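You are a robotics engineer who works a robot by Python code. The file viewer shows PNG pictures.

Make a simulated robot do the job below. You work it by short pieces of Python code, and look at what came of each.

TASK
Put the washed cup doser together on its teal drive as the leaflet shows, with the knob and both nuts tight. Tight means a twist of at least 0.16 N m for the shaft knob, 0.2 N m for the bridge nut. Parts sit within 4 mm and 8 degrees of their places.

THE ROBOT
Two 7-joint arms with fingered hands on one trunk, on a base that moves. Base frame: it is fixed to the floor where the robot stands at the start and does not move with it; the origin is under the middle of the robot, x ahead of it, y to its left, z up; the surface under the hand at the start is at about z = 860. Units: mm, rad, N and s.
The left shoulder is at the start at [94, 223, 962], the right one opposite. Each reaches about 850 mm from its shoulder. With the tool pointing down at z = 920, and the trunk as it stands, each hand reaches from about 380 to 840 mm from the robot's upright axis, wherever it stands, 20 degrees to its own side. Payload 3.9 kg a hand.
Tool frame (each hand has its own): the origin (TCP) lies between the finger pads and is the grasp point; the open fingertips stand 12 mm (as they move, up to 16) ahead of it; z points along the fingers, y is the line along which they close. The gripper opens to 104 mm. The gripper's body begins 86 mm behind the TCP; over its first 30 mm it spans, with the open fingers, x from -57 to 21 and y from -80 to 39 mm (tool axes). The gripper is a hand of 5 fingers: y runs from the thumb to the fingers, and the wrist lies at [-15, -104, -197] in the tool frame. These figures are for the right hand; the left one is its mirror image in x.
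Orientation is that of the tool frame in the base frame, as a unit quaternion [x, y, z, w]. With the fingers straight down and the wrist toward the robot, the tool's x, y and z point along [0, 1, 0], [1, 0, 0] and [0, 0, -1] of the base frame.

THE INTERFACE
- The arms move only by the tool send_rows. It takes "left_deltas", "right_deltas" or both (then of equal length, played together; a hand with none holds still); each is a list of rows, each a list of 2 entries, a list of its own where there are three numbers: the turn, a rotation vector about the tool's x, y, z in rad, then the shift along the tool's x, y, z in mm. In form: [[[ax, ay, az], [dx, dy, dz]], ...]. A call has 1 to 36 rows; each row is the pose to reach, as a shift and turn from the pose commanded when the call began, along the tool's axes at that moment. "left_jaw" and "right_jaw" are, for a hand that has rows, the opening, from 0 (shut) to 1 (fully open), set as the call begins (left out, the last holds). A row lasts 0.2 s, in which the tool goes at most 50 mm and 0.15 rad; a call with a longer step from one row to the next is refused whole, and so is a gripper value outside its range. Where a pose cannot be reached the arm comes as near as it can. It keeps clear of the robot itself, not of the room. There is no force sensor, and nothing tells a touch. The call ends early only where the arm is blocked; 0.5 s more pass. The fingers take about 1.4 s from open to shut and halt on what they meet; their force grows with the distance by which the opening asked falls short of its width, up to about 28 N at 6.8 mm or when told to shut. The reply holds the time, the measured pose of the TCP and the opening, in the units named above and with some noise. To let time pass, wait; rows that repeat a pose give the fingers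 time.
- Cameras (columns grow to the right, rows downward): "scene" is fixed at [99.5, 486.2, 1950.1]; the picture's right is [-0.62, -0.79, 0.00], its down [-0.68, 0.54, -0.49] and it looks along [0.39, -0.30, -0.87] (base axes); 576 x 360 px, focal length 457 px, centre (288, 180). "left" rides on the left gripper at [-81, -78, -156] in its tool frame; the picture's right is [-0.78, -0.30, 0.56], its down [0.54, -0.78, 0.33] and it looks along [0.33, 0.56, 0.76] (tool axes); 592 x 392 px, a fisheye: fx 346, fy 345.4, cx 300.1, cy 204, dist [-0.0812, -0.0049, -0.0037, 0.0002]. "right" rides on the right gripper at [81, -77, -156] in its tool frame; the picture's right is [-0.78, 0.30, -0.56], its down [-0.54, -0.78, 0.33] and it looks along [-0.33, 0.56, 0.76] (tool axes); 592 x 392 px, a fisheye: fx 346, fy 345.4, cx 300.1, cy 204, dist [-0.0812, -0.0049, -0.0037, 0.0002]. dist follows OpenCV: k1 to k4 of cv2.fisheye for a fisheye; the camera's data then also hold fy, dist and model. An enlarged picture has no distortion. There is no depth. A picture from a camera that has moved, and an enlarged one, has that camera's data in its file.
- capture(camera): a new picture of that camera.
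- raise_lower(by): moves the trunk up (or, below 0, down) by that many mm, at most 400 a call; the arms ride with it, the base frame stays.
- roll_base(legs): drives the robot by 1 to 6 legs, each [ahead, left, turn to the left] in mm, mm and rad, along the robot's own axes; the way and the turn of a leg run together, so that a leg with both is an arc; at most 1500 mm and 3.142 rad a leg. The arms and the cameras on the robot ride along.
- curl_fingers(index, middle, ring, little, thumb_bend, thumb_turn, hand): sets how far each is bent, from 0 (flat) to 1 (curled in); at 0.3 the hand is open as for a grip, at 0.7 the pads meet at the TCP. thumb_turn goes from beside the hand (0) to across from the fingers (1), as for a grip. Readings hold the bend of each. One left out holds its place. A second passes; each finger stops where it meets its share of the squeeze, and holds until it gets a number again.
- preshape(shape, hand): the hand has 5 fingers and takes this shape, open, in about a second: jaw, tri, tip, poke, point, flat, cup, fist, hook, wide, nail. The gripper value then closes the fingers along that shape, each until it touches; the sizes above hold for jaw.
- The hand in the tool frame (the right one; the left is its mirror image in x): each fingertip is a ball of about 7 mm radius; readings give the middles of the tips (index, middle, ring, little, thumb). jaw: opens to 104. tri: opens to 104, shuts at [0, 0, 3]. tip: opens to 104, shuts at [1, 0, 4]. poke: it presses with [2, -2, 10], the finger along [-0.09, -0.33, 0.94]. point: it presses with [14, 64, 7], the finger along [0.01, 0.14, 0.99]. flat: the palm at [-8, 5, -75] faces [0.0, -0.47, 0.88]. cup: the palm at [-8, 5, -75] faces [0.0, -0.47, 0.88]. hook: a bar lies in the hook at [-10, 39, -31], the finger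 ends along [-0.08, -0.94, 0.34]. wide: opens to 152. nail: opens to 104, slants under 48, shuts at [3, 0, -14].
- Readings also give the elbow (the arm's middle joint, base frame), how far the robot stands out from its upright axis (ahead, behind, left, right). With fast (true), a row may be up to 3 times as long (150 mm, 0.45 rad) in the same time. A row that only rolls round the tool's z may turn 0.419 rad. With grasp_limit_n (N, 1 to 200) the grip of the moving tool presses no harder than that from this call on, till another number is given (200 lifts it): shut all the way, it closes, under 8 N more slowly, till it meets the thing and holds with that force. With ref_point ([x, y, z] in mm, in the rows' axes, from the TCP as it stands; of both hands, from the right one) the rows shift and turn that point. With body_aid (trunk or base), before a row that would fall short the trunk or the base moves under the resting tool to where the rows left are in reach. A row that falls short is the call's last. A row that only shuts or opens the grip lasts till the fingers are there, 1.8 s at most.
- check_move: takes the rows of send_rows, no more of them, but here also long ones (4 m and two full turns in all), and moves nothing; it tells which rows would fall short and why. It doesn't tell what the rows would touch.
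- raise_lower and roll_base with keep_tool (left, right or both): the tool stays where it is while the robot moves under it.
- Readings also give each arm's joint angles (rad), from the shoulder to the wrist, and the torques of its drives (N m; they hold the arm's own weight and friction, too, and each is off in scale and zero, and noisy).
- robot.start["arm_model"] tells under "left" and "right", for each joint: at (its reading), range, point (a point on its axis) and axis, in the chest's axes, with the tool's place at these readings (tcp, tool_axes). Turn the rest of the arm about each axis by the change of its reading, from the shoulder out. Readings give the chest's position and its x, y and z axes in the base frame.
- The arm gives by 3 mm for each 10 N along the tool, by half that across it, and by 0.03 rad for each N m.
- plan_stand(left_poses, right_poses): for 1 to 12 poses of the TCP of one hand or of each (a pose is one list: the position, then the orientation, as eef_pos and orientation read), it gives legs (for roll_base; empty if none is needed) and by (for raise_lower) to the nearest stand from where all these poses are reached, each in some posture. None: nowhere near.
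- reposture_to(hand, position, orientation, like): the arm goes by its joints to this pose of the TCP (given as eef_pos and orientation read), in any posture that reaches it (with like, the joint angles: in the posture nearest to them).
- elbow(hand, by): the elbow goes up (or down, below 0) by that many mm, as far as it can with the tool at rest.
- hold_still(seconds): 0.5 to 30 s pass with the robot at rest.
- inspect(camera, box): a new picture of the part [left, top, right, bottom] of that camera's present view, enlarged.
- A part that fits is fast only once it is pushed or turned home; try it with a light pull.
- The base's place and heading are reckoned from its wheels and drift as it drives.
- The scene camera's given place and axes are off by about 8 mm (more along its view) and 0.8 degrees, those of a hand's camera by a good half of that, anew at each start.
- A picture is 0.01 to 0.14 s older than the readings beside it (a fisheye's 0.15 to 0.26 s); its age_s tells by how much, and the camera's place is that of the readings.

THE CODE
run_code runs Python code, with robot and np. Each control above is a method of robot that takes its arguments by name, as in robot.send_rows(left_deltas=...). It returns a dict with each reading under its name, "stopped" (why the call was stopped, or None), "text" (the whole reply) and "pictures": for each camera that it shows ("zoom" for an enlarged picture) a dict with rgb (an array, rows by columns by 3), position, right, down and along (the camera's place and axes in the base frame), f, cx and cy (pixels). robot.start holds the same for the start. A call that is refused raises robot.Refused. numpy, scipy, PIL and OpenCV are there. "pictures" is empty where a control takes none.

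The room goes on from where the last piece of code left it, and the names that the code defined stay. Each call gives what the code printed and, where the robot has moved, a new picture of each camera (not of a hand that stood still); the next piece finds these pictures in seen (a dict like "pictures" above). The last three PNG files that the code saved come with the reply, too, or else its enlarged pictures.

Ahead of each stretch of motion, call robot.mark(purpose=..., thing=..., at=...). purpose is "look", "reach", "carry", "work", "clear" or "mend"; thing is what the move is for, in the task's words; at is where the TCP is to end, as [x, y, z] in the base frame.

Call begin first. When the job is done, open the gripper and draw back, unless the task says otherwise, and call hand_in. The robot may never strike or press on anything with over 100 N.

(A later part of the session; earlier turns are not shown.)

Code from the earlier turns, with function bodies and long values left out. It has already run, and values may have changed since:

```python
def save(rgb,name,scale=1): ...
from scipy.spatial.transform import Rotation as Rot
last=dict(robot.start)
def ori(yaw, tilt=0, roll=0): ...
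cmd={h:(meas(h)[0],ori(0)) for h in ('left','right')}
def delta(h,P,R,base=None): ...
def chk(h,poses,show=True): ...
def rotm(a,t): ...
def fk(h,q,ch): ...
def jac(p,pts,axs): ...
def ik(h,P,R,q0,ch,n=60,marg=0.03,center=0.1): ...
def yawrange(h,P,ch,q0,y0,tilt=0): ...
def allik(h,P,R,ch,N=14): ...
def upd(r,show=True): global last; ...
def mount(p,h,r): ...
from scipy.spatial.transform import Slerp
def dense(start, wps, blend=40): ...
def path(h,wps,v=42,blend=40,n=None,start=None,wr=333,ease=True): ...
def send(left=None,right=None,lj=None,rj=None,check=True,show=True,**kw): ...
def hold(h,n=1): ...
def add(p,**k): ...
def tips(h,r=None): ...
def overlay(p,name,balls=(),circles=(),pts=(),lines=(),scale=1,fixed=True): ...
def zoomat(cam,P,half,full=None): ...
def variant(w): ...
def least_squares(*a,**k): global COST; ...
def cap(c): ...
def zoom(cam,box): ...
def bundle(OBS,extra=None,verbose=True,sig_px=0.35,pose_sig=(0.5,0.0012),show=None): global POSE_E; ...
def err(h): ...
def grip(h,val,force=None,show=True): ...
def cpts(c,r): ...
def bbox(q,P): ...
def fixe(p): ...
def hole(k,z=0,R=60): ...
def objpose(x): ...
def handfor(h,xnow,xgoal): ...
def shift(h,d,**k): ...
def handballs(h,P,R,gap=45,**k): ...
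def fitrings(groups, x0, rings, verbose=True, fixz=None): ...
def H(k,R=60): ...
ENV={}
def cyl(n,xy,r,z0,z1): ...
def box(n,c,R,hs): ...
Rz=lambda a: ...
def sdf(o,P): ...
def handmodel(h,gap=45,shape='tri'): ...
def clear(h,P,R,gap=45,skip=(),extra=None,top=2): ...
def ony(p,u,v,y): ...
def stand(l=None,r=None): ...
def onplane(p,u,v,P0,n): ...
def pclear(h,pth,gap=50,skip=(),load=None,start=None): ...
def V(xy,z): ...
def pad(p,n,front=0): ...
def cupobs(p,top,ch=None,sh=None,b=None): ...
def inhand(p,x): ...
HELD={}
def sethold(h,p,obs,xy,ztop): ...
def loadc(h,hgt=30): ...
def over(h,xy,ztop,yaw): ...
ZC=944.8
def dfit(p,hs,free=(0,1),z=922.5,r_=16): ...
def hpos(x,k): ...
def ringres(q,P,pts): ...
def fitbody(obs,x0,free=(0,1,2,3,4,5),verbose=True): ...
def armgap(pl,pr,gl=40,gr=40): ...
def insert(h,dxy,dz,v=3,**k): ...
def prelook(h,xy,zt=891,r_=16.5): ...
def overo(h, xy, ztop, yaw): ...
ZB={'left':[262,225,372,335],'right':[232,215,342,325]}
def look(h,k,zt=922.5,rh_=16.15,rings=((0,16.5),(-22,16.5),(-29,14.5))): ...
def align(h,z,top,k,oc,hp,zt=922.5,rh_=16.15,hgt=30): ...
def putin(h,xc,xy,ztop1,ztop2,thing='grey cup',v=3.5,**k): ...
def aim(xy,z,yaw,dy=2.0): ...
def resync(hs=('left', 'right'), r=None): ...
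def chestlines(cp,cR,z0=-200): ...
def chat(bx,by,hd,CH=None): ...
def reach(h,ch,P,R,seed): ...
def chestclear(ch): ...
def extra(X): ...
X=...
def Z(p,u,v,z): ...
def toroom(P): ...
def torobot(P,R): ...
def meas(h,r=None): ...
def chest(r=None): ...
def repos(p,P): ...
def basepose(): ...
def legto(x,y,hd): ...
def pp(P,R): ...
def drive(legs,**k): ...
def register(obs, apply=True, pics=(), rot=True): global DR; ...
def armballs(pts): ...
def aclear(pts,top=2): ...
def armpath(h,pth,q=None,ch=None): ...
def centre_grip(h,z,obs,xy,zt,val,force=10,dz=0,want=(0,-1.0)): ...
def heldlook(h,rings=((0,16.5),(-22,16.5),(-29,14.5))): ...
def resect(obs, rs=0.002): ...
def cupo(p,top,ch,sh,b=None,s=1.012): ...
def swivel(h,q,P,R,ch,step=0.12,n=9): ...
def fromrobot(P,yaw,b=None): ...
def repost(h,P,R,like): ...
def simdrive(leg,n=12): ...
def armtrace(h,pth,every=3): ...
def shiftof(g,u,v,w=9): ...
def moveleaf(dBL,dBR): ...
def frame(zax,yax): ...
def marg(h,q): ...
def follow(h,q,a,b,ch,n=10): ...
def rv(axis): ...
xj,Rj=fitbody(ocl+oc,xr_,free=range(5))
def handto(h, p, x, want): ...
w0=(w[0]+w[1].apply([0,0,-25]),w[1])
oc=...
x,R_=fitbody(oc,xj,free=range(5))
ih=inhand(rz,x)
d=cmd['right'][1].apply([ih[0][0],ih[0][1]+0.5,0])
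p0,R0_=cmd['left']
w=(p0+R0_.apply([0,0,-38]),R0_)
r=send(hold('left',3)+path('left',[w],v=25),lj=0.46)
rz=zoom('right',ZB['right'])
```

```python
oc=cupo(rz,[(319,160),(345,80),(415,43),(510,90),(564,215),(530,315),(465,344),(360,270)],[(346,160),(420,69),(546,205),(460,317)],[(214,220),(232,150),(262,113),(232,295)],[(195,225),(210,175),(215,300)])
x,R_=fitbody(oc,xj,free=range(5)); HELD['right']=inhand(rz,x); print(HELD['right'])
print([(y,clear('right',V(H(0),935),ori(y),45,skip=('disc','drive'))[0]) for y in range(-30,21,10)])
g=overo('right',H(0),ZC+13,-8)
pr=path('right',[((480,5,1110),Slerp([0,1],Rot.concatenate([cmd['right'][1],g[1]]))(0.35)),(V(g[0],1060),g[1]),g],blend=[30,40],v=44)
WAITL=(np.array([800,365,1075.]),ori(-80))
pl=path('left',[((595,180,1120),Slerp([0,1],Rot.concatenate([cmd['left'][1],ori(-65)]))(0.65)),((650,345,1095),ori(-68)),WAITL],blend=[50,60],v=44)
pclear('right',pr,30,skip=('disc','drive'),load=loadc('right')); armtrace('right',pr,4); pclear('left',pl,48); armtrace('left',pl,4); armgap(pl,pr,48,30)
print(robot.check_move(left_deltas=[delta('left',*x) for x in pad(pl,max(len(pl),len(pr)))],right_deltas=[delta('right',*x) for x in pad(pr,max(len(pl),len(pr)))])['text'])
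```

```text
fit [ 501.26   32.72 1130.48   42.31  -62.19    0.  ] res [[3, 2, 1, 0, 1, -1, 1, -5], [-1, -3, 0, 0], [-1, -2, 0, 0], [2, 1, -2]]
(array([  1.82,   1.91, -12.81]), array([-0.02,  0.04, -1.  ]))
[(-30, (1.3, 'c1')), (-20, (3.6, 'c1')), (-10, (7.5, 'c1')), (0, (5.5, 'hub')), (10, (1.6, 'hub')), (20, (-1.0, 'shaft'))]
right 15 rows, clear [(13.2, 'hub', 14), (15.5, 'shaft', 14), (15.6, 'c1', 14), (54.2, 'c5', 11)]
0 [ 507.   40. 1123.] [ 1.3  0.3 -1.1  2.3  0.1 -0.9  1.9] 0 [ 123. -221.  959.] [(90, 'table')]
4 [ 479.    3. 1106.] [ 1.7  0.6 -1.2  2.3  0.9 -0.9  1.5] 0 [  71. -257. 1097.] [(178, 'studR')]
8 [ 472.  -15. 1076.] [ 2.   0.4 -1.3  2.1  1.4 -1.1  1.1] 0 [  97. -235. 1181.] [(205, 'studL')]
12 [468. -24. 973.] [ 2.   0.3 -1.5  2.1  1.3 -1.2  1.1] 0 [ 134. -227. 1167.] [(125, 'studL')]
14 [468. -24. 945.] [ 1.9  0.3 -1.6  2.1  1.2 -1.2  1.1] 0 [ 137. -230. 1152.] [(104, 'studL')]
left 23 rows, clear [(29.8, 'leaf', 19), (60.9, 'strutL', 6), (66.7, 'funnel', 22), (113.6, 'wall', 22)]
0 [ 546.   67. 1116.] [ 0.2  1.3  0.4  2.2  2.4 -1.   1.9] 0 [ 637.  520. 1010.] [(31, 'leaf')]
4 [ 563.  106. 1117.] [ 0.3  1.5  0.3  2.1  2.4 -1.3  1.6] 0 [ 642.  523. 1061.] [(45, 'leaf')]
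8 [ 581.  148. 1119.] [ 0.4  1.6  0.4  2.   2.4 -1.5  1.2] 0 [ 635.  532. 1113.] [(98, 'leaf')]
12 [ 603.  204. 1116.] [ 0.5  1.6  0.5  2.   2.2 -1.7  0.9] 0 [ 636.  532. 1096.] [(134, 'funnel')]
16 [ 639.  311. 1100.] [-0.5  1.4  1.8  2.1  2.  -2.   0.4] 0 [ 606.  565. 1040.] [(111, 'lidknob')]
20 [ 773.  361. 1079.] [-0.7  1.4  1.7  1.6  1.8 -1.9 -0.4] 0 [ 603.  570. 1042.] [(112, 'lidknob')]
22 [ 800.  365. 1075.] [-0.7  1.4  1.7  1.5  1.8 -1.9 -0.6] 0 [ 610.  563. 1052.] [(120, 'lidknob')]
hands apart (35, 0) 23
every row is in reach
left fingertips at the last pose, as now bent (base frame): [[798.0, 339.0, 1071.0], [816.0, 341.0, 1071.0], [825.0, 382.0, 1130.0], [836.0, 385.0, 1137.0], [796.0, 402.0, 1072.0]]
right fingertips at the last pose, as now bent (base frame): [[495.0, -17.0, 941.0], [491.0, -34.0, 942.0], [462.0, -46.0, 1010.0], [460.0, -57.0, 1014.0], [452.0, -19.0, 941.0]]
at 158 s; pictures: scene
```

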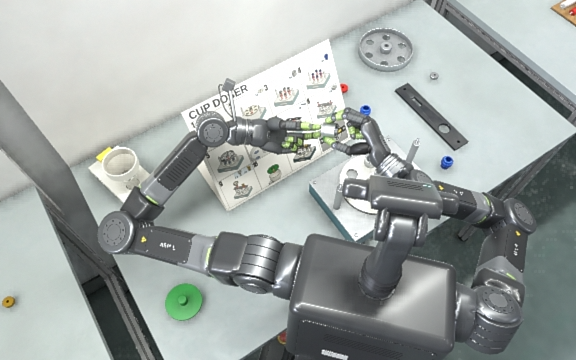

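```python
robot.mark(purpose='carry',thing='last grey cup',at=g[0].tolist())
r=send(pl,pr); print(r['right_fingertips'])
CR=((0,16.65),(-22,16.7),(-29,14.7))
z,top=look('right',0,rings=CR); zw=zoom('right',[40,82,350,392]); save(zw['rgb'],'c.png')
```

```text
clock 163.4 stopped None base [166.2, 240.9, -0.906] chest [173.2, 236.2, 1084.3]
left [ 801.06  366.02 1074.4 ] err [ 1.06  1.02 -0.6 ] [-0.12  0.1  -0.15] gap 47.9 q [-0.52  1.39  1.55  1.51  1.79 -1.93 -0.55]
right [465.11 -26.82 943.6 ] err [-2.66 -2.84 -1.36] [-0.07  0.1  -0.27] gap 28.1 q [ 1.92  0.35 -1.58  2.09  1.16 -1.18  1.11]
[[7.8, 20.6, 4.6], [-9.1, 18.4, 2.7], [-25.6, -4.8, -65.9], [-37.5, -5.4, -70.5], [-0.8, -21.1, 3.7]]
held top [467.27 -24.77 956.92] hole [469.42 -22.12] diff [-2.15 -2.65] given-pos [0.33 0.11 0.32]
at 163 s; pictures: scene, right, left, a.png, b.png, c.png
```

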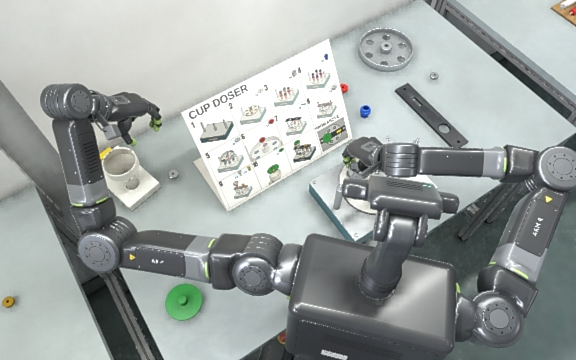

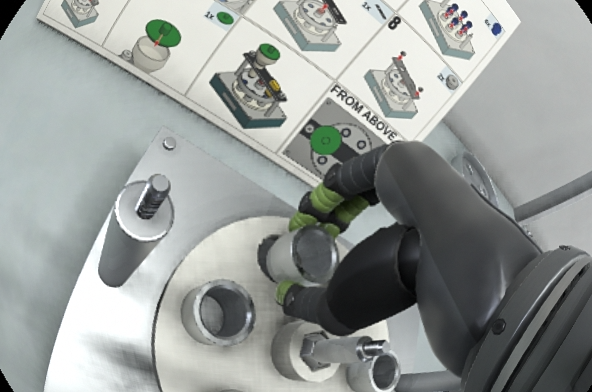

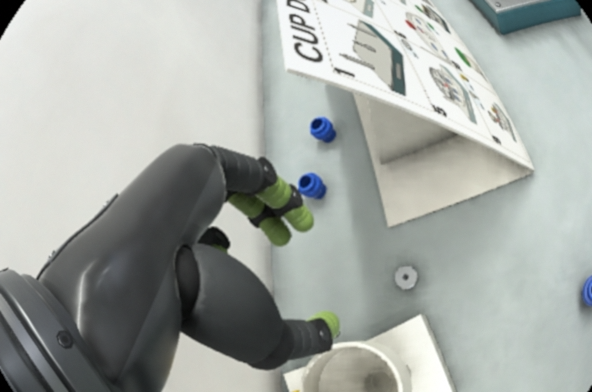

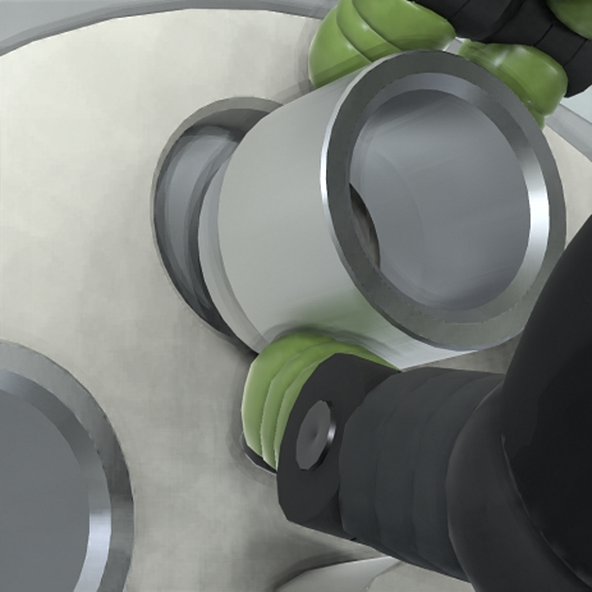

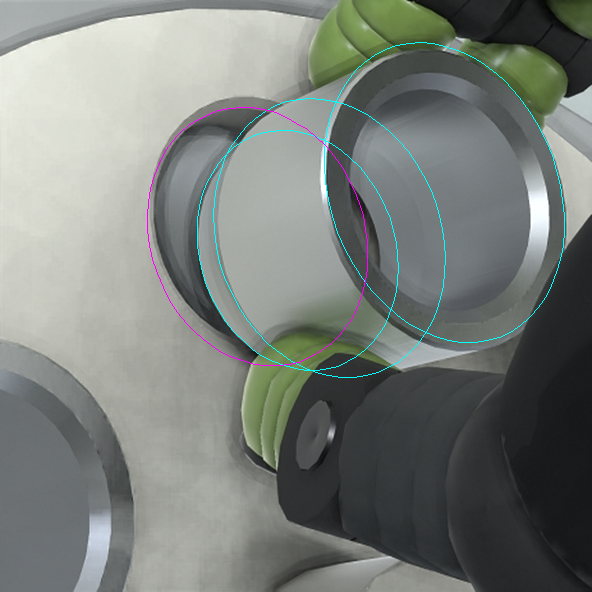

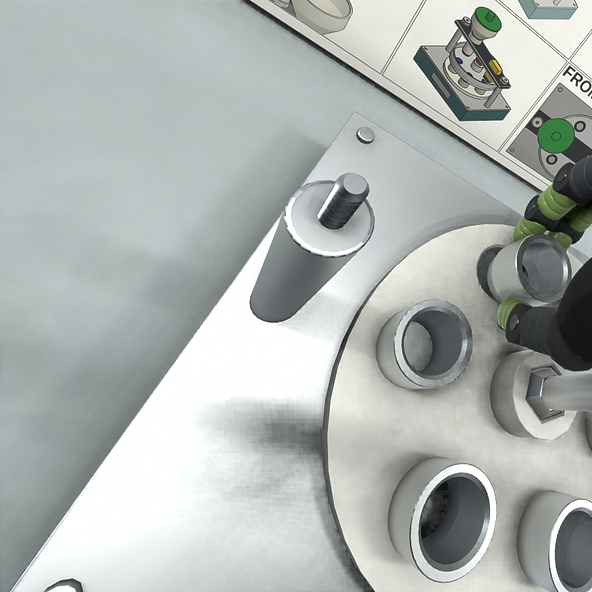

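```python
hp=[(150,205),(170,135),(230,96),(284,104),(165,275),(200,320),(252,356)]
off=resect([(zw,X['sFL'],(365,134)),(zw,X['studL'],(353,184)),(zw,(V(H(1),ZC-0.3),16.65),[394,473,299,388]),(zw,(V(H(2),ZC-0.3),16.65),[411,496,462,582]),(z,(V(H(0),922.5),16.15),hp)])
oc=cupo(z,[(320,165),(345,85),(420,49),(510,95),(566,220),(530,320),(465,351),(360,275)],[(348,170),(425,74),(549,215),(465,324)],[(218,225),(235,150),(265,117),(238,300)],[(198,230),(212,175),(218,305),(250,348)])
xc,xh,b=align('right',z,top+off,0,oc,hp)
```

```text
camera offset [-0.96 -1.21  1.17] [0.28 0.28 0.1 ] [[2, 0], [1, -1], [1, 1, 2, 1], [1, 2, 1, 0], [-3, -1, 1, 1, -1, -3, 6]]
fit [469.51 -22.37 922.5    0.     0.     0.  ] res [[-1, 1, 1, 0, 0, -1, 6]]
fit [465.51 -25.93 956.65   0.17  -0.49   0.  ] res [[5, 5, 0, -2, 2, -2, 2, -4], [-1, -2, 1, 1], [-2, -1, 0, -3], [2, 3, -1, 1]]
bottom [465.77 -25.84 926.66] hole [469.51 -22.37] corr [3.74 3.47] expected top z 958.1
at 163 s; pictures: none, as the robot has not moved
```

```python
w=handfor('right',xc,[*xh[:2],955.5,0,0,0]); r=send(right=[w,w,w],show=False); print(err('right'))
z,top=look('right',0,rings=CR); zw=zoom('right',[40,82,350,392]); save(zw['rgb'],'b.png')
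```

```text
[-0.53 -3.51 -0.78]
held top [473.08 -22.79 956.09] hole [469.42 -22.12] diff [ 3.66 -0.67] given-pos [ 0.08 -0.49  0.19]
at 164 s; pictures: scene, right, a.png, b.png
```

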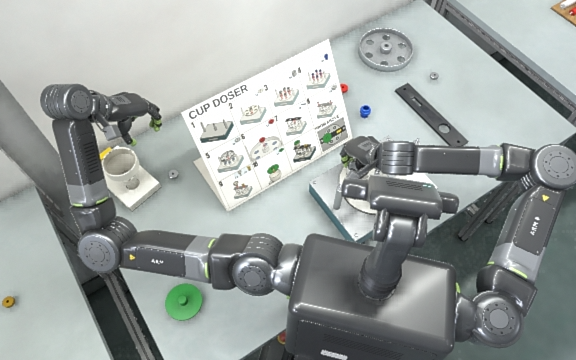

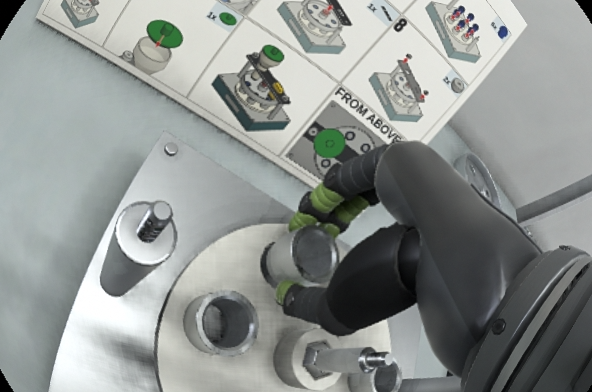

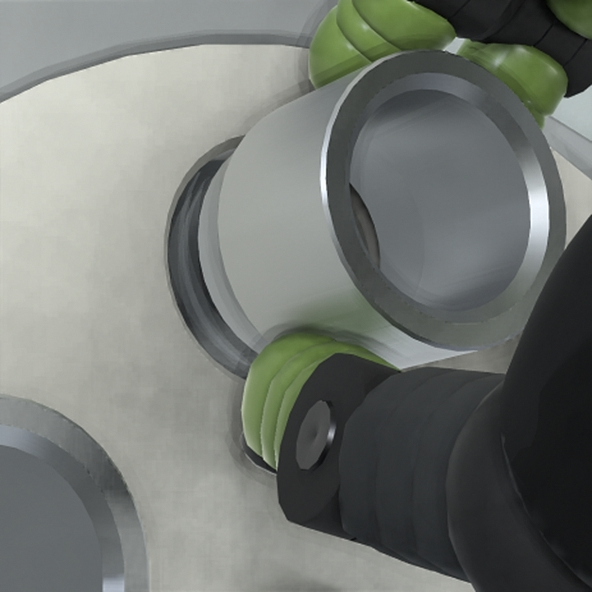

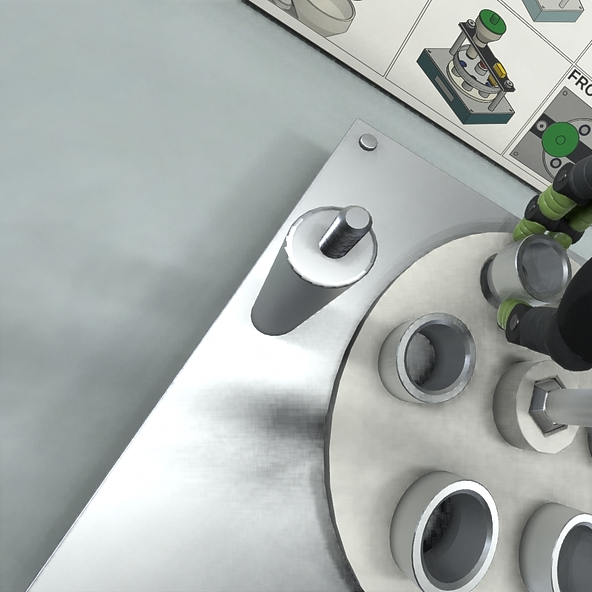

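```python
import inspect as _i, types
save(z['rgb'],'z.png') if False else None
```

```text
zoom (cam, box)
save (rgb, name, scale=1)
least_squares (*a, **k)
camR (p)
ray (p, u, v)
proj (p, P)
onz (p, u, v, z)
tri (obs)
camof (p)
fix (p, d=None, e=None)
key (p)
bundle (OBS, extra=None, verbose=True, sig_px=0.35, pose_sig=(0.5, 0.0012), show=None)
extra (X)
Z (p, u, v, z)
circ (P)
onaxis (p, u, v, xy)
meas (h, r=None)
ori (yaw, tilt=0, roll=0)
yawof (R)
delta (h, P, R, base=None)
chk (h, poses, show=True)
rotm (a, t)
chest (r=None)
fk (h, q, ch)
jac (p, pts, axs)
ik (h, P, R, q0, ch, n=60, marg=0.03, center=0.1)
yawrange (h, P, ch, q0, y0, tilt=0)
allik (h, P, R, ch, N=14)
upd (r, show=True)
cap (c)
_extra0 (X)
mount (p, h, r)
dense (start, wps, blend=40)
path (h, wps, v=42, blend=40, n=None, start=None, wr=333, ease=True)
send (left=None, right=None, lj=None, rj=None, check=True, show=True, **kw)
hold (h, n=1)
add (p, **k)
tips (h, r=None)
overlay (p, name, balls=(), circles=(), pts=(), lines=(), scale=1, fixed=True)
zoomat (cam, P, half, full=None)
variant (w)
repos (p, P)
err (h)
grip (h, val, force=None, show=True)
cpts (c, r)
bbox (q, P)
fixe (p)
fitbody (obs, x0, free=(0, 1, 2, 3, 4, 5), verbose=True)
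hole (k, z=0, R=60)
objpose (x)
handfor (h, xnow, xgoal)
shift (h, d, **k)
handmodel (h, gap=45, shape='tri')
handballs (h, P, R, gap=45, **k)
fitrings (groups, x0, rings, verbose=True, fixz=None)
H (k, R=60)
cyl (n, xy, r, z0, z1)
box (n, c, R, hs)
Rz (a)
sdf (o, P)
_hm (h, gap=45, shape='tri')
clear (h, P, R, gap=45, skip=(), extra=None, top=2)
ony (p, u, v, y)
pp (P, R)
stand (l=None, r=None)
onplane (p, u, v, P0, n)
pclear (h, pth, gap=50, skip=(), load=None, start=None)
V (xy, z)
pad (p, n, front=0)
cupobs (p, top, ch=None, sh=None, b=None)
inhand (p, x)
sethold (h, p, obs, xy, ztop)
loadc (h, hgt=30)
over (h, xy, ztop, yaw)
look (h, k, zt=922.5, rh_=16.15, rings=((0, 16.5), (-22, 16.5), (-29, 14.5)))
dfit (p, hs, free=(0, 1), z=922.5, r_=16)
hpos (x, k)
insert (h, dxy, dz, v=3, **k)
ringres (q, P, pts)
armgap (pl, pr, gl=40, gr=40)
prelook (h, xy, zt=891, r_=16.5)
cupo (p, top, ch, sh, b=None, s=1.012)
overo (h, xy, ztop, yaw)
putin (h, xc, xy, ztop1, ztop2, thing='grey cup', v=3.5, **k)
aim (xy, z, yaw, dy=2.0)
resync (hs=('left', 'right'), r=None)
chestlines (cp, cR, z0=-200)
chat (bx, by, hd, CH=None)
reach (h, ch, P, R, seed)
chestclear (ch)
_extra1 (X)
toroom (P)
torobot (P, R)
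basepose ()
legto (x, y, hd)
drive (legs, **k)
register (obs, apply=True, pics=(), rot=True)
armballs (pts)
aclear (pts, top=2)
armpath (h, pth, q=None, ch=None)
centre_grip (h, z, obs, xy, zt, val, force=10, dz=0, want=(0, -1.0))
heldlook (h, rings=((0, 16.5), (-22, 16.5), (-29, 14.5)))
resect (obs, rs=0.002)
swivel (h, q, P, R, ch, step=0.12, n=9)
fromrobot (P, yaw, b=None)
repost (h, P, R, like)
simdrive (leg, n=12)
armtrace (h, pth, every=3)
shiftof (g, u, v, w=9)
moveleaf (dBL, dBR)
frame (zax, yax)
follow (h, q, a, b, ch, n=10)
marg (h, q)
rv (axis)
handto (h, p, x, want)
at 164 s; pictures: none, as the robot has not moved
```

```python
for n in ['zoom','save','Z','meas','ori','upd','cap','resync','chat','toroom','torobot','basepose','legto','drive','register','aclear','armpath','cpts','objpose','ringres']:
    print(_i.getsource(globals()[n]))
for k,v in ENV.items(): print(k,[np.round(a,1) if isinstance(a,(np.ndarray,float,int)) else (a if isinstance(a,str) else np.degrees(a.as_rotvec()).round(1)) for a in v])
print({k:np.round(v,1).tolist() for k,v in X.items()})
```

```text
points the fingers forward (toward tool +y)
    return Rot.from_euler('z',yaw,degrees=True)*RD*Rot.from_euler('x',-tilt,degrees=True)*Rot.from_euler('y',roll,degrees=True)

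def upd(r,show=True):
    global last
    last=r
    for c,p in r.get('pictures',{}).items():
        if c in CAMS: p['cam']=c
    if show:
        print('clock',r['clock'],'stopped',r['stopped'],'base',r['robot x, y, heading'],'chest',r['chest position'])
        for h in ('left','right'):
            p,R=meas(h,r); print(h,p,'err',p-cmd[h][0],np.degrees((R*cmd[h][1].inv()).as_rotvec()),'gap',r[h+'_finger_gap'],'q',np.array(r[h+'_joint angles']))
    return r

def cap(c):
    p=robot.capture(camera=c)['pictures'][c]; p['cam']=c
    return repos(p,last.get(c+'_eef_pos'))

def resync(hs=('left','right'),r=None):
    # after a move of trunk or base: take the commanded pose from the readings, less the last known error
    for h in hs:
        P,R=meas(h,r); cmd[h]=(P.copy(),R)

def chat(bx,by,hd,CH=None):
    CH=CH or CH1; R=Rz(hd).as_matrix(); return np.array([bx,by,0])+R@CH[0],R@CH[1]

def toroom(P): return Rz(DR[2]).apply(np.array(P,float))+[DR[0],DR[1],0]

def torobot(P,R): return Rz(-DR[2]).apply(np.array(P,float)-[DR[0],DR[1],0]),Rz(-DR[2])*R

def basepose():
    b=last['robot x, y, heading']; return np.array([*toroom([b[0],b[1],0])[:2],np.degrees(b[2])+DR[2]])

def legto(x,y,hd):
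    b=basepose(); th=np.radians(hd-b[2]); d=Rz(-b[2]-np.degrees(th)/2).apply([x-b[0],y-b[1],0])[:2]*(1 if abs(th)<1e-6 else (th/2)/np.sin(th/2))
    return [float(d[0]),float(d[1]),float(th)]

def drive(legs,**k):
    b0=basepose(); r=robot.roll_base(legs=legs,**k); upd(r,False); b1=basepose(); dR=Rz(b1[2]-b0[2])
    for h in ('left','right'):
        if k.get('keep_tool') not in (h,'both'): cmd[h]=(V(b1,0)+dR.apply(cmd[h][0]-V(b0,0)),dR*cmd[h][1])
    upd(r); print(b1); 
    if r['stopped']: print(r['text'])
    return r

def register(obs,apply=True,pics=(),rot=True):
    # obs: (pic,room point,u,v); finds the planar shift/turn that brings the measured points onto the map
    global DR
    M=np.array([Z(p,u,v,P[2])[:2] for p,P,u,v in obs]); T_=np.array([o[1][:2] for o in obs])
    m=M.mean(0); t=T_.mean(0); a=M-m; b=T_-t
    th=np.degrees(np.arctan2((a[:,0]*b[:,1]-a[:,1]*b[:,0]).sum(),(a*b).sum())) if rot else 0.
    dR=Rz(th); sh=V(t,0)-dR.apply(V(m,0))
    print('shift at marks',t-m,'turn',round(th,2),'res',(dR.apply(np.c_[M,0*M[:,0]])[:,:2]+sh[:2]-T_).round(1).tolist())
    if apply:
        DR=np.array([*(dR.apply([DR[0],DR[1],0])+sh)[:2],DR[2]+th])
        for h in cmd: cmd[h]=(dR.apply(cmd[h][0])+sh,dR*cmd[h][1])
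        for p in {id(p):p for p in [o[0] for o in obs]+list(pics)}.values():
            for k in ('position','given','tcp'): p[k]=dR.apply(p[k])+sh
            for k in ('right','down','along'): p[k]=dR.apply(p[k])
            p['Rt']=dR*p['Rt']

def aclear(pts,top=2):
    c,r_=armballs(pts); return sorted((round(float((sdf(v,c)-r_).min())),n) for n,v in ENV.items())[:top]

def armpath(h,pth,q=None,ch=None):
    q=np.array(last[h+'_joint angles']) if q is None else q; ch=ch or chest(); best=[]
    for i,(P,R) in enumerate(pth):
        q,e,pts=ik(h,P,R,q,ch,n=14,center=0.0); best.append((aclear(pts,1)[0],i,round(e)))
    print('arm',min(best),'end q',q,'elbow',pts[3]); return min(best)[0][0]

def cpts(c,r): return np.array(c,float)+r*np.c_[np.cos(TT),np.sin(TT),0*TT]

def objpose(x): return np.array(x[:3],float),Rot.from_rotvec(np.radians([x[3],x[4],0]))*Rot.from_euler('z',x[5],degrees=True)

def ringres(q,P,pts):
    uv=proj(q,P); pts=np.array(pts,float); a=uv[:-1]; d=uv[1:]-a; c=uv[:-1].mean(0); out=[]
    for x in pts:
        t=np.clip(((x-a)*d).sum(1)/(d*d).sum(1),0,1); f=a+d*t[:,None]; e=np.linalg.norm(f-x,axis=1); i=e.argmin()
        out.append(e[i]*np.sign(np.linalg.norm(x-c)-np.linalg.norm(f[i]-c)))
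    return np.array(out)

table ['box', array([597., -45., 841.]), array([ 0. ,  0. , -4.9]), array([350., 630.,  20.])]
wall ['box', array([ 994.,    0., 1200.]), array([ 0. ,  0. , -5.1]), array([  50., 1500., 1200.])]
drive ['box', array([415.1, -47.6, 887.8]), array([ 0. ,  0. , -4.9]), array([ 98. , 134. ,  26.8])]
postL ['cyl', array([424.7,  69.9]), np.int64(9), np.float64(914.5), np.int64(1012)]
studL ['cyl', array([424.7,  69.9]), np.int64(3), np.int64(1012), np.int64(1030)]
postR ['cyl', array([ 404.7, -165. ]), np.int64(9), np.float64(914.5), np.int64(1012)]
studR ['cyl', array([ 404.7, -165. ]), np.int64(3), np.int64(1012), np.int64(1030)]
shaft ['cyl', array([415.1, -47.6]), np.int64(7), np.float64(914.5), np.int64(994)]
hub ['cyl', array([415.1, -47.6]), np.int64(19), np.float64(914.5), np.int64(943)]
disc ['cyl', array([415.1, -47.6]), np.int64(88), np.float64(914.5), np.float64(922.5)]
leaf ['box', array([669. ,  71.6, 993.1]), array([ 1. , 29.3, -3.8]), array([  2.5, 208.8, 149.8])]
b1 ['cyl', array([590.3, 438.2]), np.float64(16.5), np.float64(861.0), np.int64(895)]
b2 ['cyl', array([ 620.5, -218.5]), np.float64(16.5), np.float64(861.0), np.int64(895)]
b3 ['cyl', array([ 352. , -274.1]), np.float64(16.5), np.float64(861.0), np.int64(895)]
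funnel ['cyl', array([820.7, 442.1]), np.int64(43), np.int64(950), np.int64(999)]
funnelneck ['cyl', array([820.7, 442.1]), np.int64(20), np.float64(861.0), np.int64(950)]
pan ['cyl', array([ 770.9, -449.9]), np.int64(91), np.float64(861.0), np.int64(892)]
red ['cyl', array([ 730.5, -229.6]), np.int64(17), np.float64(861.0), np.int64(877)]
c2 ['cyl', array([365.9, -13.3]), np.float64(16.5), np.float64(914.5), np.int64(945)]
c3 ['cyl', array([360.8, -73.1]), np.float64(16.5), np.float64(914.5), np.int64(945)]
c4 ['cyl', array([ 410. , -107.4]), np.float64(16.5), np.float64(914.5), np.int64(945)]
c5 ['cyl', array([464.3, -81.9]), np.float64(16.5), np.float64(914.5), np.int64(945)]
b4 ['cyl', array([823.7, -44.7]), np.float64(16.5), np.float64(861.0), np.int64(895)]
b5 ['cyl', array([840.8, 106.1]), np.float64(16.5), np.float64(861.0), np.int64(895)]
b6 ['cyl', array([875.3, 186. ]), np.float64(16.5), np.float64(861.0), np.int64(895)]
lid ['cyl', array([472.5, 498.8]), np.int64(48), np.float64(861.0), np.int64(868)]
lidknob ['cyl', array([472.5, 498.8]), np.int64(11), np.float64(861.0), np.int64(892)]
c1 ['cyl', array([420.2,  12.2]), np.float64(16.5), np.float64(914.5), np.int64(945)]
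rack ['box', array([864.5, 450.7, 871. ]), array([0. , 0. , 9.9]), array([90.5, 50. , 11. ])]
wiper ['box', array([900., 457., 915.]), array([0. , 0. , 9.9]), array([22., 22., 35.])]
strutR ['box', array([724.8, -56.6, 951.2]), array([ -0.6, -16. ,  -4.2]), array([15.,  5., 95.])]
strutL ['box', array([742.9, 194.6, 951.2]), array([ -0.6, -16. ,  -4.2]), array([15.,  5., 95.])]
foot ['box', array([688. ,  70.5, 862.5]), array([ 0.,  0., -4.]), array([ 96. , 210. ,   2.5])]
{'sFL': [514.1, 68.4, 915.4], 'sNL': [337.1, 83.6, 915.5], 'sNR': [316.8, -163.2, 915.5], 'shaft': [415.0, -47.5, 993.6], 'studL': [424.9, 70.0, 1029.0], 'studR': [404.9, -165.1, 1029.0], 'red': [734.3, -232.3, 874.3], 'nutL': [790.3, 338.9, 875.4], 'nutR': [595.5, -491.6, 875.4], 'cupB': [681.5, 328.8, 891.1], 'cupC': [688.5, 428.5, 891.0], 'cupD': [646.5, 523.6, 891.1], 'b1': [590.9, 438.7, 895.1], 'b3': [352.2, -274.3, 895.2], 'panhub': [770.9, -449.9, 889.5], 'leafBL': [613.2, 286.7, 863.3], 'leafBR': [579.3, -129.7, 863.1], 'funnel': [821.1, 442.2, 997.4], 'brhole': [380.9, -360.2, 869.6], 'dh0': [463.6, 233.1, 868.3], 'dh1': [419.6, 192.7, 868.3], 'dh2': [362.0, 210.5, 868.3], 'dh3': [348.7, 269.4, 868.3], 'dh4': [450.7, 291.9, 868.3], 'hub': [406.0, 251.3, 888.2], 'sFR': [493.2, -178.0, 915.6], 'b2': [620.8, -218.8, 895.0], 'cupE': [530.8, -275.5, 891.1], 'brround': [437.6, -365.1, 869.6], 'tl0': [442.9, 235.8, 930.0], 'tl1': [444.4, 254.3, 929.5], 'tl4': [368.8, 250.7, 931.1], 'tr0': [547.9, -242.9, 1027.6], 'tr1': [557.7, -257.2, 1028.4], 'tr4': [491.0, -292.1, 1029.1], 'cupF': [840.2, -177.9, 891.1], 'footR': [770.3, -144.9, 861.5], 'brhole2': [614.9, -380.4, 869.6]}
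at 164 s; pictures: none, as the robot has not moved
```

```python
hp=[(164,250),(183,180),(215,147),(243,136),(180,315),(215,360),(245,380)]
oc=cupo(z,[(320,165),(345,85),(420,49),(510,95),(566,220),(530,320),(465,351),(360,275)],[(348,170),(425,74),(549,215),(465,324)],[(218,225),(235,150),(265,117),(238,300)],[(198,230),(212,175),(218,305),(250,348)])
off=resect([(zw,X['sFL'],(368,142)),(zw,X['studL'],(356,217)),(zw,(V(H(1),ZC-0.3),16.65),[396,476,313,404]),(zw,(V(H(2),ZC-0.3),16.65),[412,499,479,None])])
xc,xh,b=align('right',z,top+off,0,oc,hp)
save(z['rgb'],'a.png');save(zw['rgb'],'b.png')
```

```text
camera offset [-1.96  0.05  1.77] [ 0.06  0.08 -0.06] [[0, 0], [1, -1], [0, -1, 1, 0], [0, -1, 0, 0]]
fit [470.46 -23.55 922.5    0.     0.     0.  ] res [[2, 0, -1, -1, 1, -1, -2]]
fit [470.51 -23.43 957.08  -0.15   0.06   0.  ] res [[5, 5, 0, -2, 2, -2, 2, -4], [-1, -2, 1, 1], [-2, -1, 0, -3], [2, 3, -1, 1]]
bottom [470.48 -23.51 927.08] hole [470.46 -23.55] corr [-0.02 -0.04] expected top z 957.9
at 164 s; pictures: a.png, b.png
```

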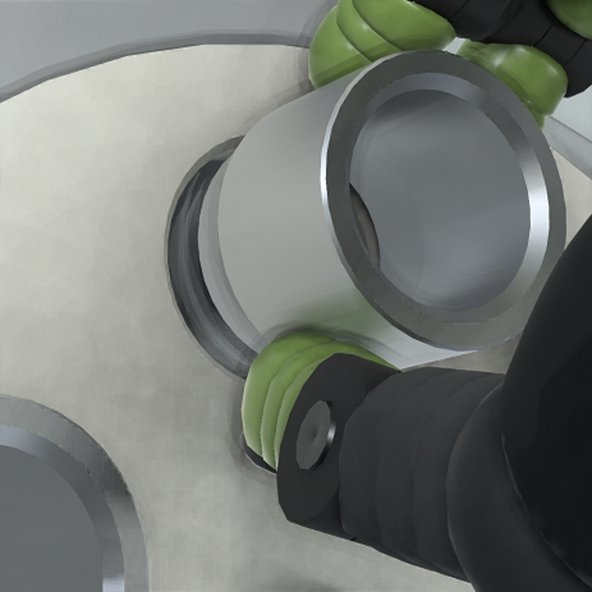

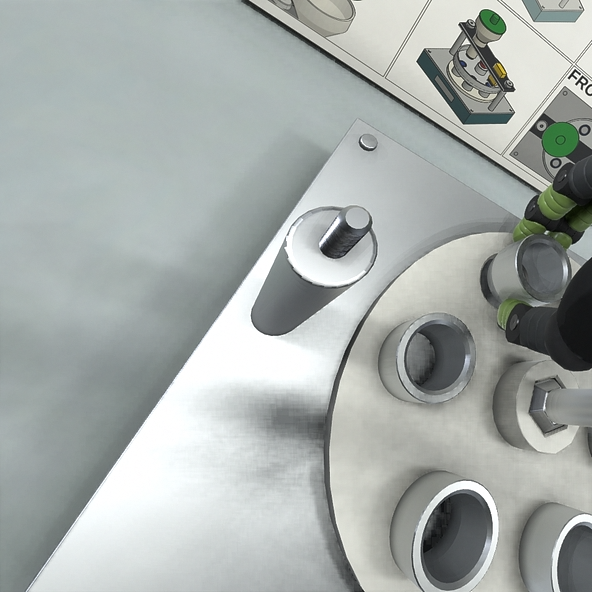

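```python
r=putin('right',xc,xh[:2],954.5,947)
z=zoom('right',ZB['right']); save(z['rgb'],'a.png'); print(tips('right'))
```

```text
clock 165.3 stopped None base [166.2, 240.9, -0.906] chest [171.9, 236.8, 1085.2]
left [ 798.97  367.34 1075.6 ] err [-1.03  2.34  0.6 ] [-0.11 -0.01 -0.15] gap 47.9 q [-0.52  1.39  1.55  1.52  1.79 -1.92 -0.55]
right [470.25 -21.26 936.8 ] err [-1.38 -0.72  3.09] [ 0.14 -0.02 -0.18] gap 29.4 q [ 1.9   0.32 -1.59  2.08  1.15 -1.18  1.11]
[[ 489.65  -15.73  933.66]
 [ 486.79  -32.35  935.77]
 [ 459.82  -44.36 1002.97]
 [ 457.39  -55.94 1007.78]
 [ 448.01  -19.56  932.37]]
at 165 s; pictures: scene, right, a.png
```

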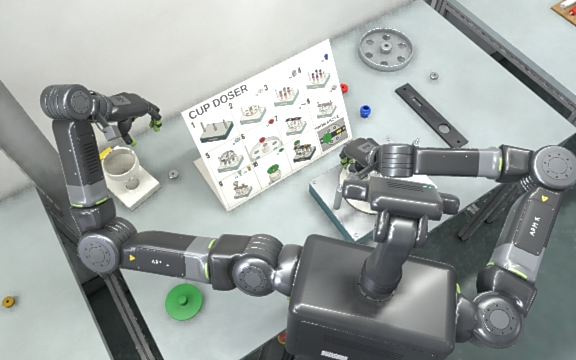

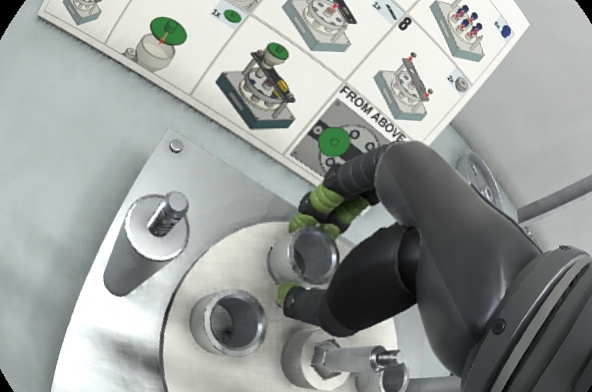

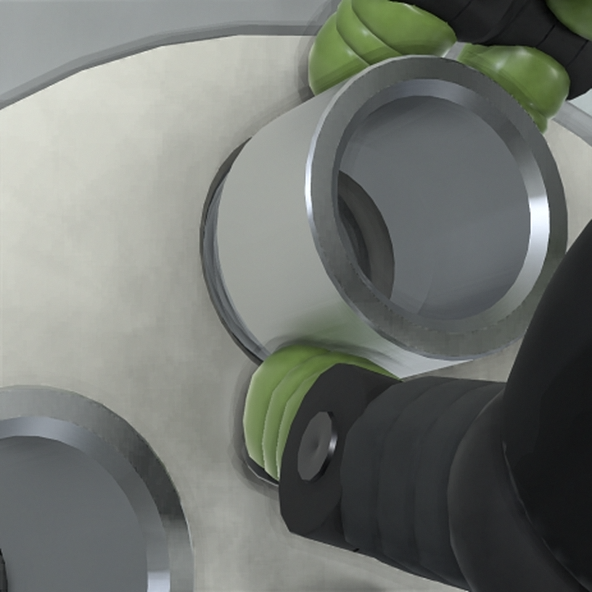

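```python
zw=zoom('right',[130,110,400,380]); save(zw['rgb'],'b.png')
z2=zoom('right',[250,225,320,295]); save(z2['rgb'],'c.png')
save(z['rgb'],'a.png',scale=1.5)
```

```text
at 165 s; pictures: b.png, c.png, a.png
```

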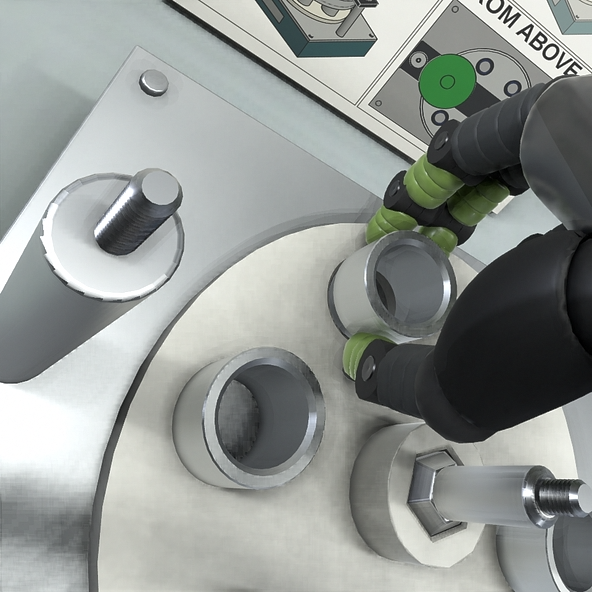

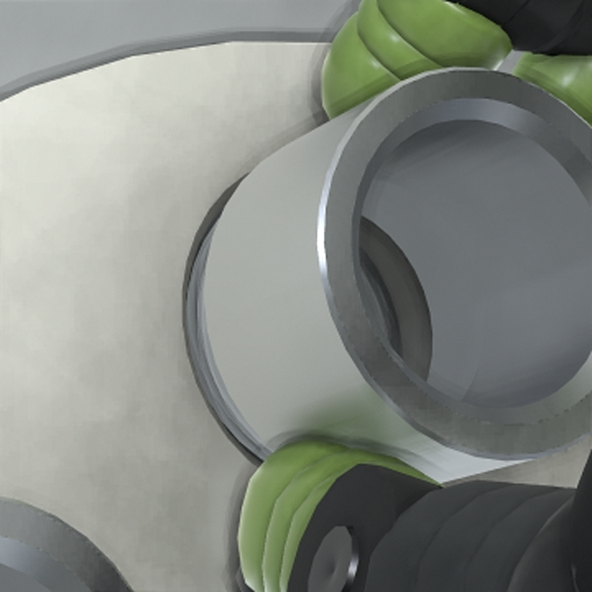

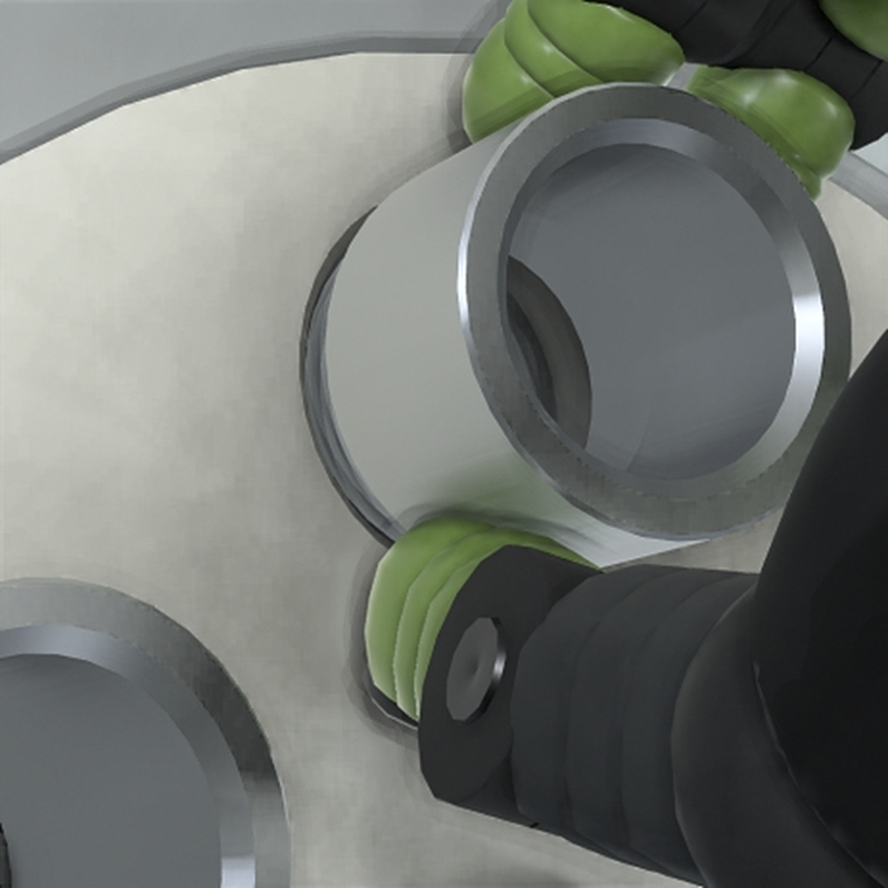

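```python
s15=lambda L:[(a/1.5,b/1.5) for a,b in L]
hp=s15([(300,360),(310,290),(340,238),(374,208),(312,435),(345,500),(385,545)])
oc=cupo(z,s15([(458,280),(480,175),(540,108),(630,84),(740,120),(820,220),(851,345),(770,515),(680,539),(580,510),(495,425)]),s15([(499,280),(540,165),(640,117),(760,180),(824,320),(790,450),(680,508),(560,440)]),s15([(325,345),(340,265),(380,205),(345,450),(395,525)]))
off=resect([(zw,X['sFL'],(153,80)),(zw,X['studL'],(160,187)),(zw,(V(H(1),ZC-0.3),16.65),[202,325,347,488]),(zw,X['shaft'],(588,497))])
top=z['tcp']+z['Rt'].apply(HELD['right'][0])
xc,xh,b=align('right',z,top+off,0,oc,hp)
print(inhand(z,xc-np.r_[off,0,0,0]))
```

```text
camera offset [-0.92  0.03  0.9 ] [-0.29  0.4  -0.2 ] [[1, 1], [-1, -1], [2, 1, 3, 4], [-2, -2]]
fit [469.68 -22.75 922.5    0.     0.     0.  ] res [[0, 1, 0, 0, 0, -1, 0]]
fit [468.01 -20.03 951.57  -5.52  -2.78   0.  ] res [[0, 2, 1, 0, 2, -1, 0, -1, -2, 0, 3], [-3, -3, 1, -2, 0, 1, 4, -2], [-1, 0, 0, 0, 1]]
bottom [469.47 -22.91 921.75] hole [469.68 -22.75] corr [0.21 0.16] expected top z 950.9
(array([  1.25,  -1.72, -13.56]), array([ 0.07, -0.03, -1.  ]))
at 165 s; pictures: none, as the robot has not moved
```

```python
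p0,R0=cmd['right']
robot.mark(purpose='mend',thing='grey cup',at=(p0+[-1.0,1.3,2.5]).tolist())
r=send(right=[(p0+[0,0,3.5],R0),(p0+[-1.0,1.3,3.5],R0),(p0+[-1.0,1.3,2.5],R0)])
z=zoom('right',ZB['right']); save(z['rgb'],'a.png',scale=1.5); print(tips('right'))
```

```text
clock 166.2 stopped None base [166.3, 240.9, -0.906] chest [172.4, 237.0, 1084.9]
left [ 798.76  366.44 1073.9 ] err [-1.24  1.44 -1.1 ] [-0.11 -0.01 -0.15] gap 47.9 q [-0.52  1.39  1.55  1.52  1.79 -1.92 -0.55]
right [470.35 -21.56 937.5 ] err [-0.28 -2.32  1.29] [-0.02 -0.01 -0.34] gap 29.1 q [ 1.9   0.32 -1.59  2.08  1.15 -1.19  1.12]
[[ 489.76  -16.09  934.35]
 [ 488.01  -33.18  936.25]
 [ 459.87  -44.45 1003.74]
 [ 457.41  -56.01 1008.57]
 [ 448.11  -19.81  933.07]]
at 166 s; pictures: scene, a.png
```

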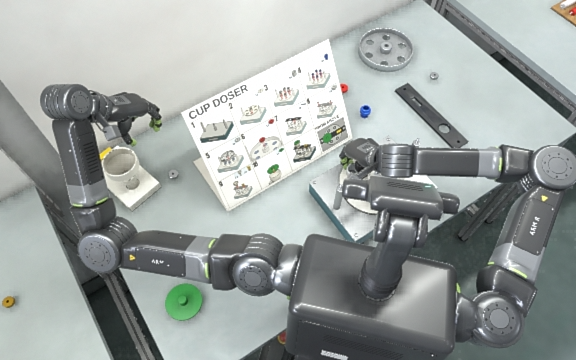

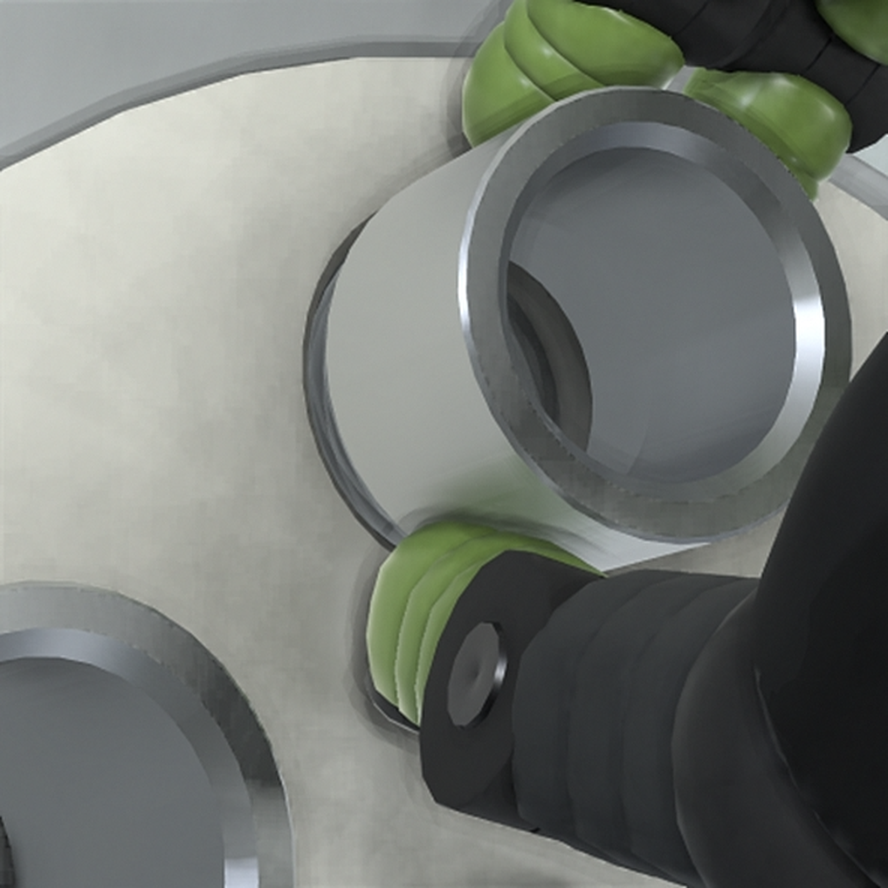

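```python
xn=xc.copy(); xn[:3]+=[0.1,-0.3,0.4]
e=err('right')
w=handfor('right',xn,[xh[0]-0.5,xh[1]+0.5,955.5,0,0,0])
w=(w[0]+np.array([0,-1.2,1.0]),w[1])
print(w[0],cmd['right'][0],pclear('right',[w],gap=29,skip=('disc',)))
robot.mark(purpose='mend',thing='grey cup',at=w[0].tolist())
r=send(right=path('right',[w],n=3,ease=False))
z=zoom('right',ZB['right']); save(z['rgb'],'a.png',scale=1.5); print(tips('right'))
zw=zoom('right',[130,110,400,380]); save(zw['rgb'],'b.png')
```

```text
right 1 rows, clear [(12.5, 'drive', 0), (12.8, 'c1', 0), (15.2, 'shaft', 0), (16.4, 'hub', 0)]
[470.93 -20.85 940.81] [470.63 -19.24 936.21] 12.5
clock 167.2 stopped None base [166.3, 240.9, -0.906] chest [172.8, 236.5, 1084.8]
left [ 799.25  364.84 1074.  ] err [-0.75 -0.16 -1.  ] [-0.11 -0.01 -0.15] gap 47.9 q [-0.52  1.39  1.55  1.52  1.79 -1.92 -0.55]
right [470.53 -23.46 937.5 ] err [-0.39 -2.62 -3.31] [ 0.2   0.21 -0.21] gap 28.8 q [ 1.88  0.34 -1.56  2.02  1.27 -1.15  1.04]
[[ 490.94  -18.62  934.21]
 [ 488.1   -34.82  934.18]
 [ 463.49  -52.92 1001.56]
 [ 461.28  -64.92 1005.33]
 [ 448.09  -21.38  934.42]]
at 167 s; pictures: scene, right, a.png, b.png
```

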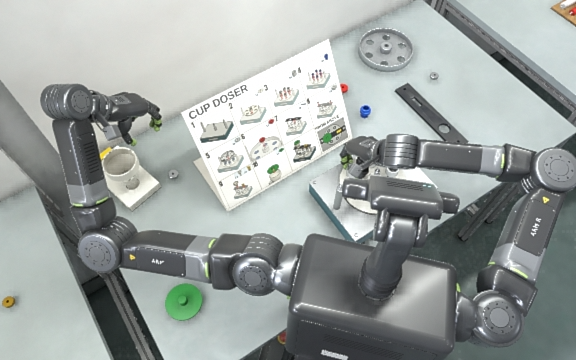

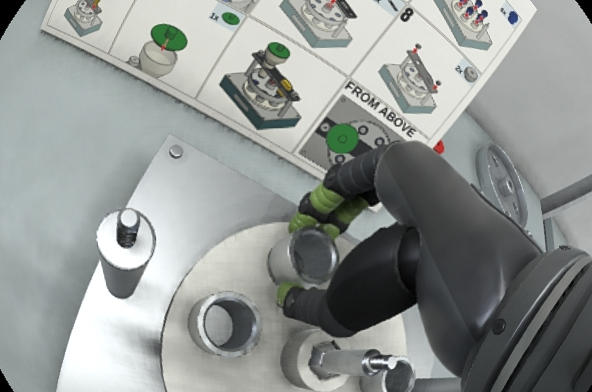

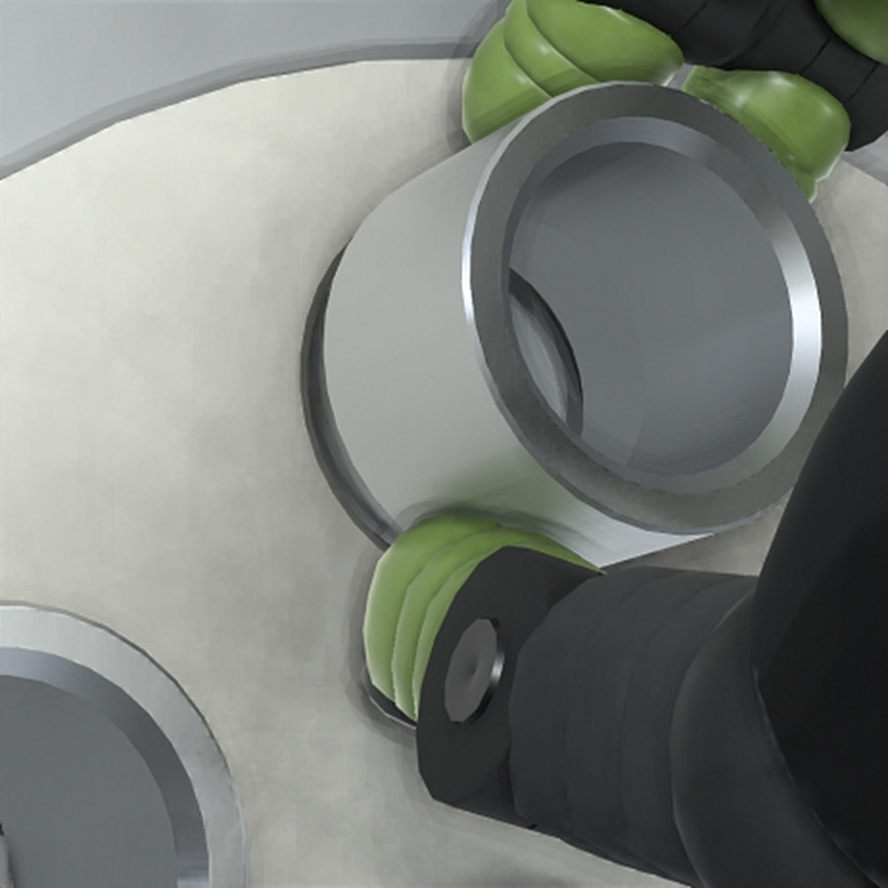

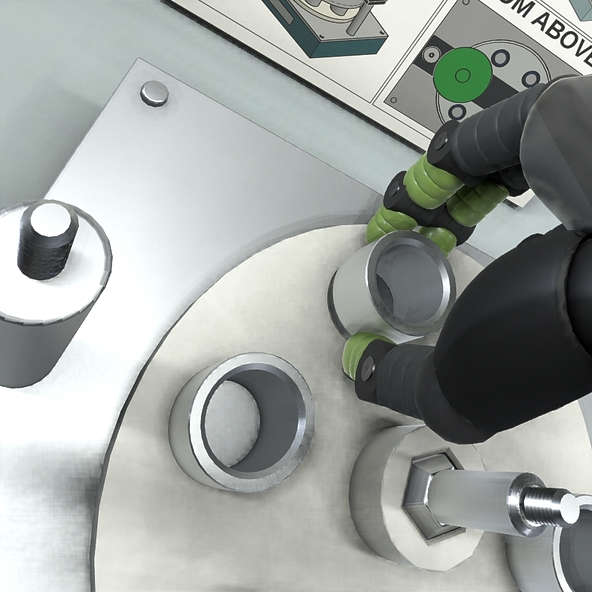

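```python
hp=s15([(301,360),(311,295),(345,243),(312,430),(345,500),(386,547)])
oc=cupo(z,s15([(462,280),(484,175),(540,108),(630,82),(740,122),(820,225),(847,345),(770,510),(680,533),(580,503),(498,420)]),s15([(503,280),(542,165),(640,115),(758,180),(821,320),(787,445),(680,503),(562,435)]),s15([(324,345),(338,268),(380,200),(345,455),(395,528)]))
off=resect([(zw,X['sFL'],(154,91)),(zw,X['studL'],(50,219)),(zw,(V(H(1),ZC-0.3),16.65),[189,314,352,492]),(zw,X['shaft'],(570,508))])
top=z['tcp']+z['Rt'].apply(HELD['right'][0])
xc,xh,b=align('right',z,top+off,0,oc,hp)
print(inhand(z,xc-np.r_[off,0,0,0]))
print(last['right_joint torques'] if 'right_joint torques' in last else last.keys())
```

```text
camera offset [-2.42  1.55  0.08] [-0.52 -0.06  0.03] [[2, 0], [-2, 0], [1, 3, 2, 1], [-1, -3]]
fit [469.74 -22.38 922.5    0.     0.     0.  ] res [[0, 2, -1, -1, -1, 1]]
fit [469.65 -21.84 951.07   1.07   0.6    0.  ] res [[1, 0, 1, 1, 1, 0, 0, -1, -3, 0, 3], [-3, -4, 1, -2, 0, -1, 4, -1], [-2, -2, 0, 1, 2]]
bottom [469.33 -21.28 921.07] hole [469.74 -22.38] corr [ 0.41 -1.1 ] expected top z 950.2
(array([  0.75,   0.48, -13.69]), array([ 0.05, -0.02, -1.  ]))
[14.63, 0.62, 8.9, -1.85, -1.04, 1.04, -0.02]
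at 167 s; pictures: none, as the robot has not moved
```

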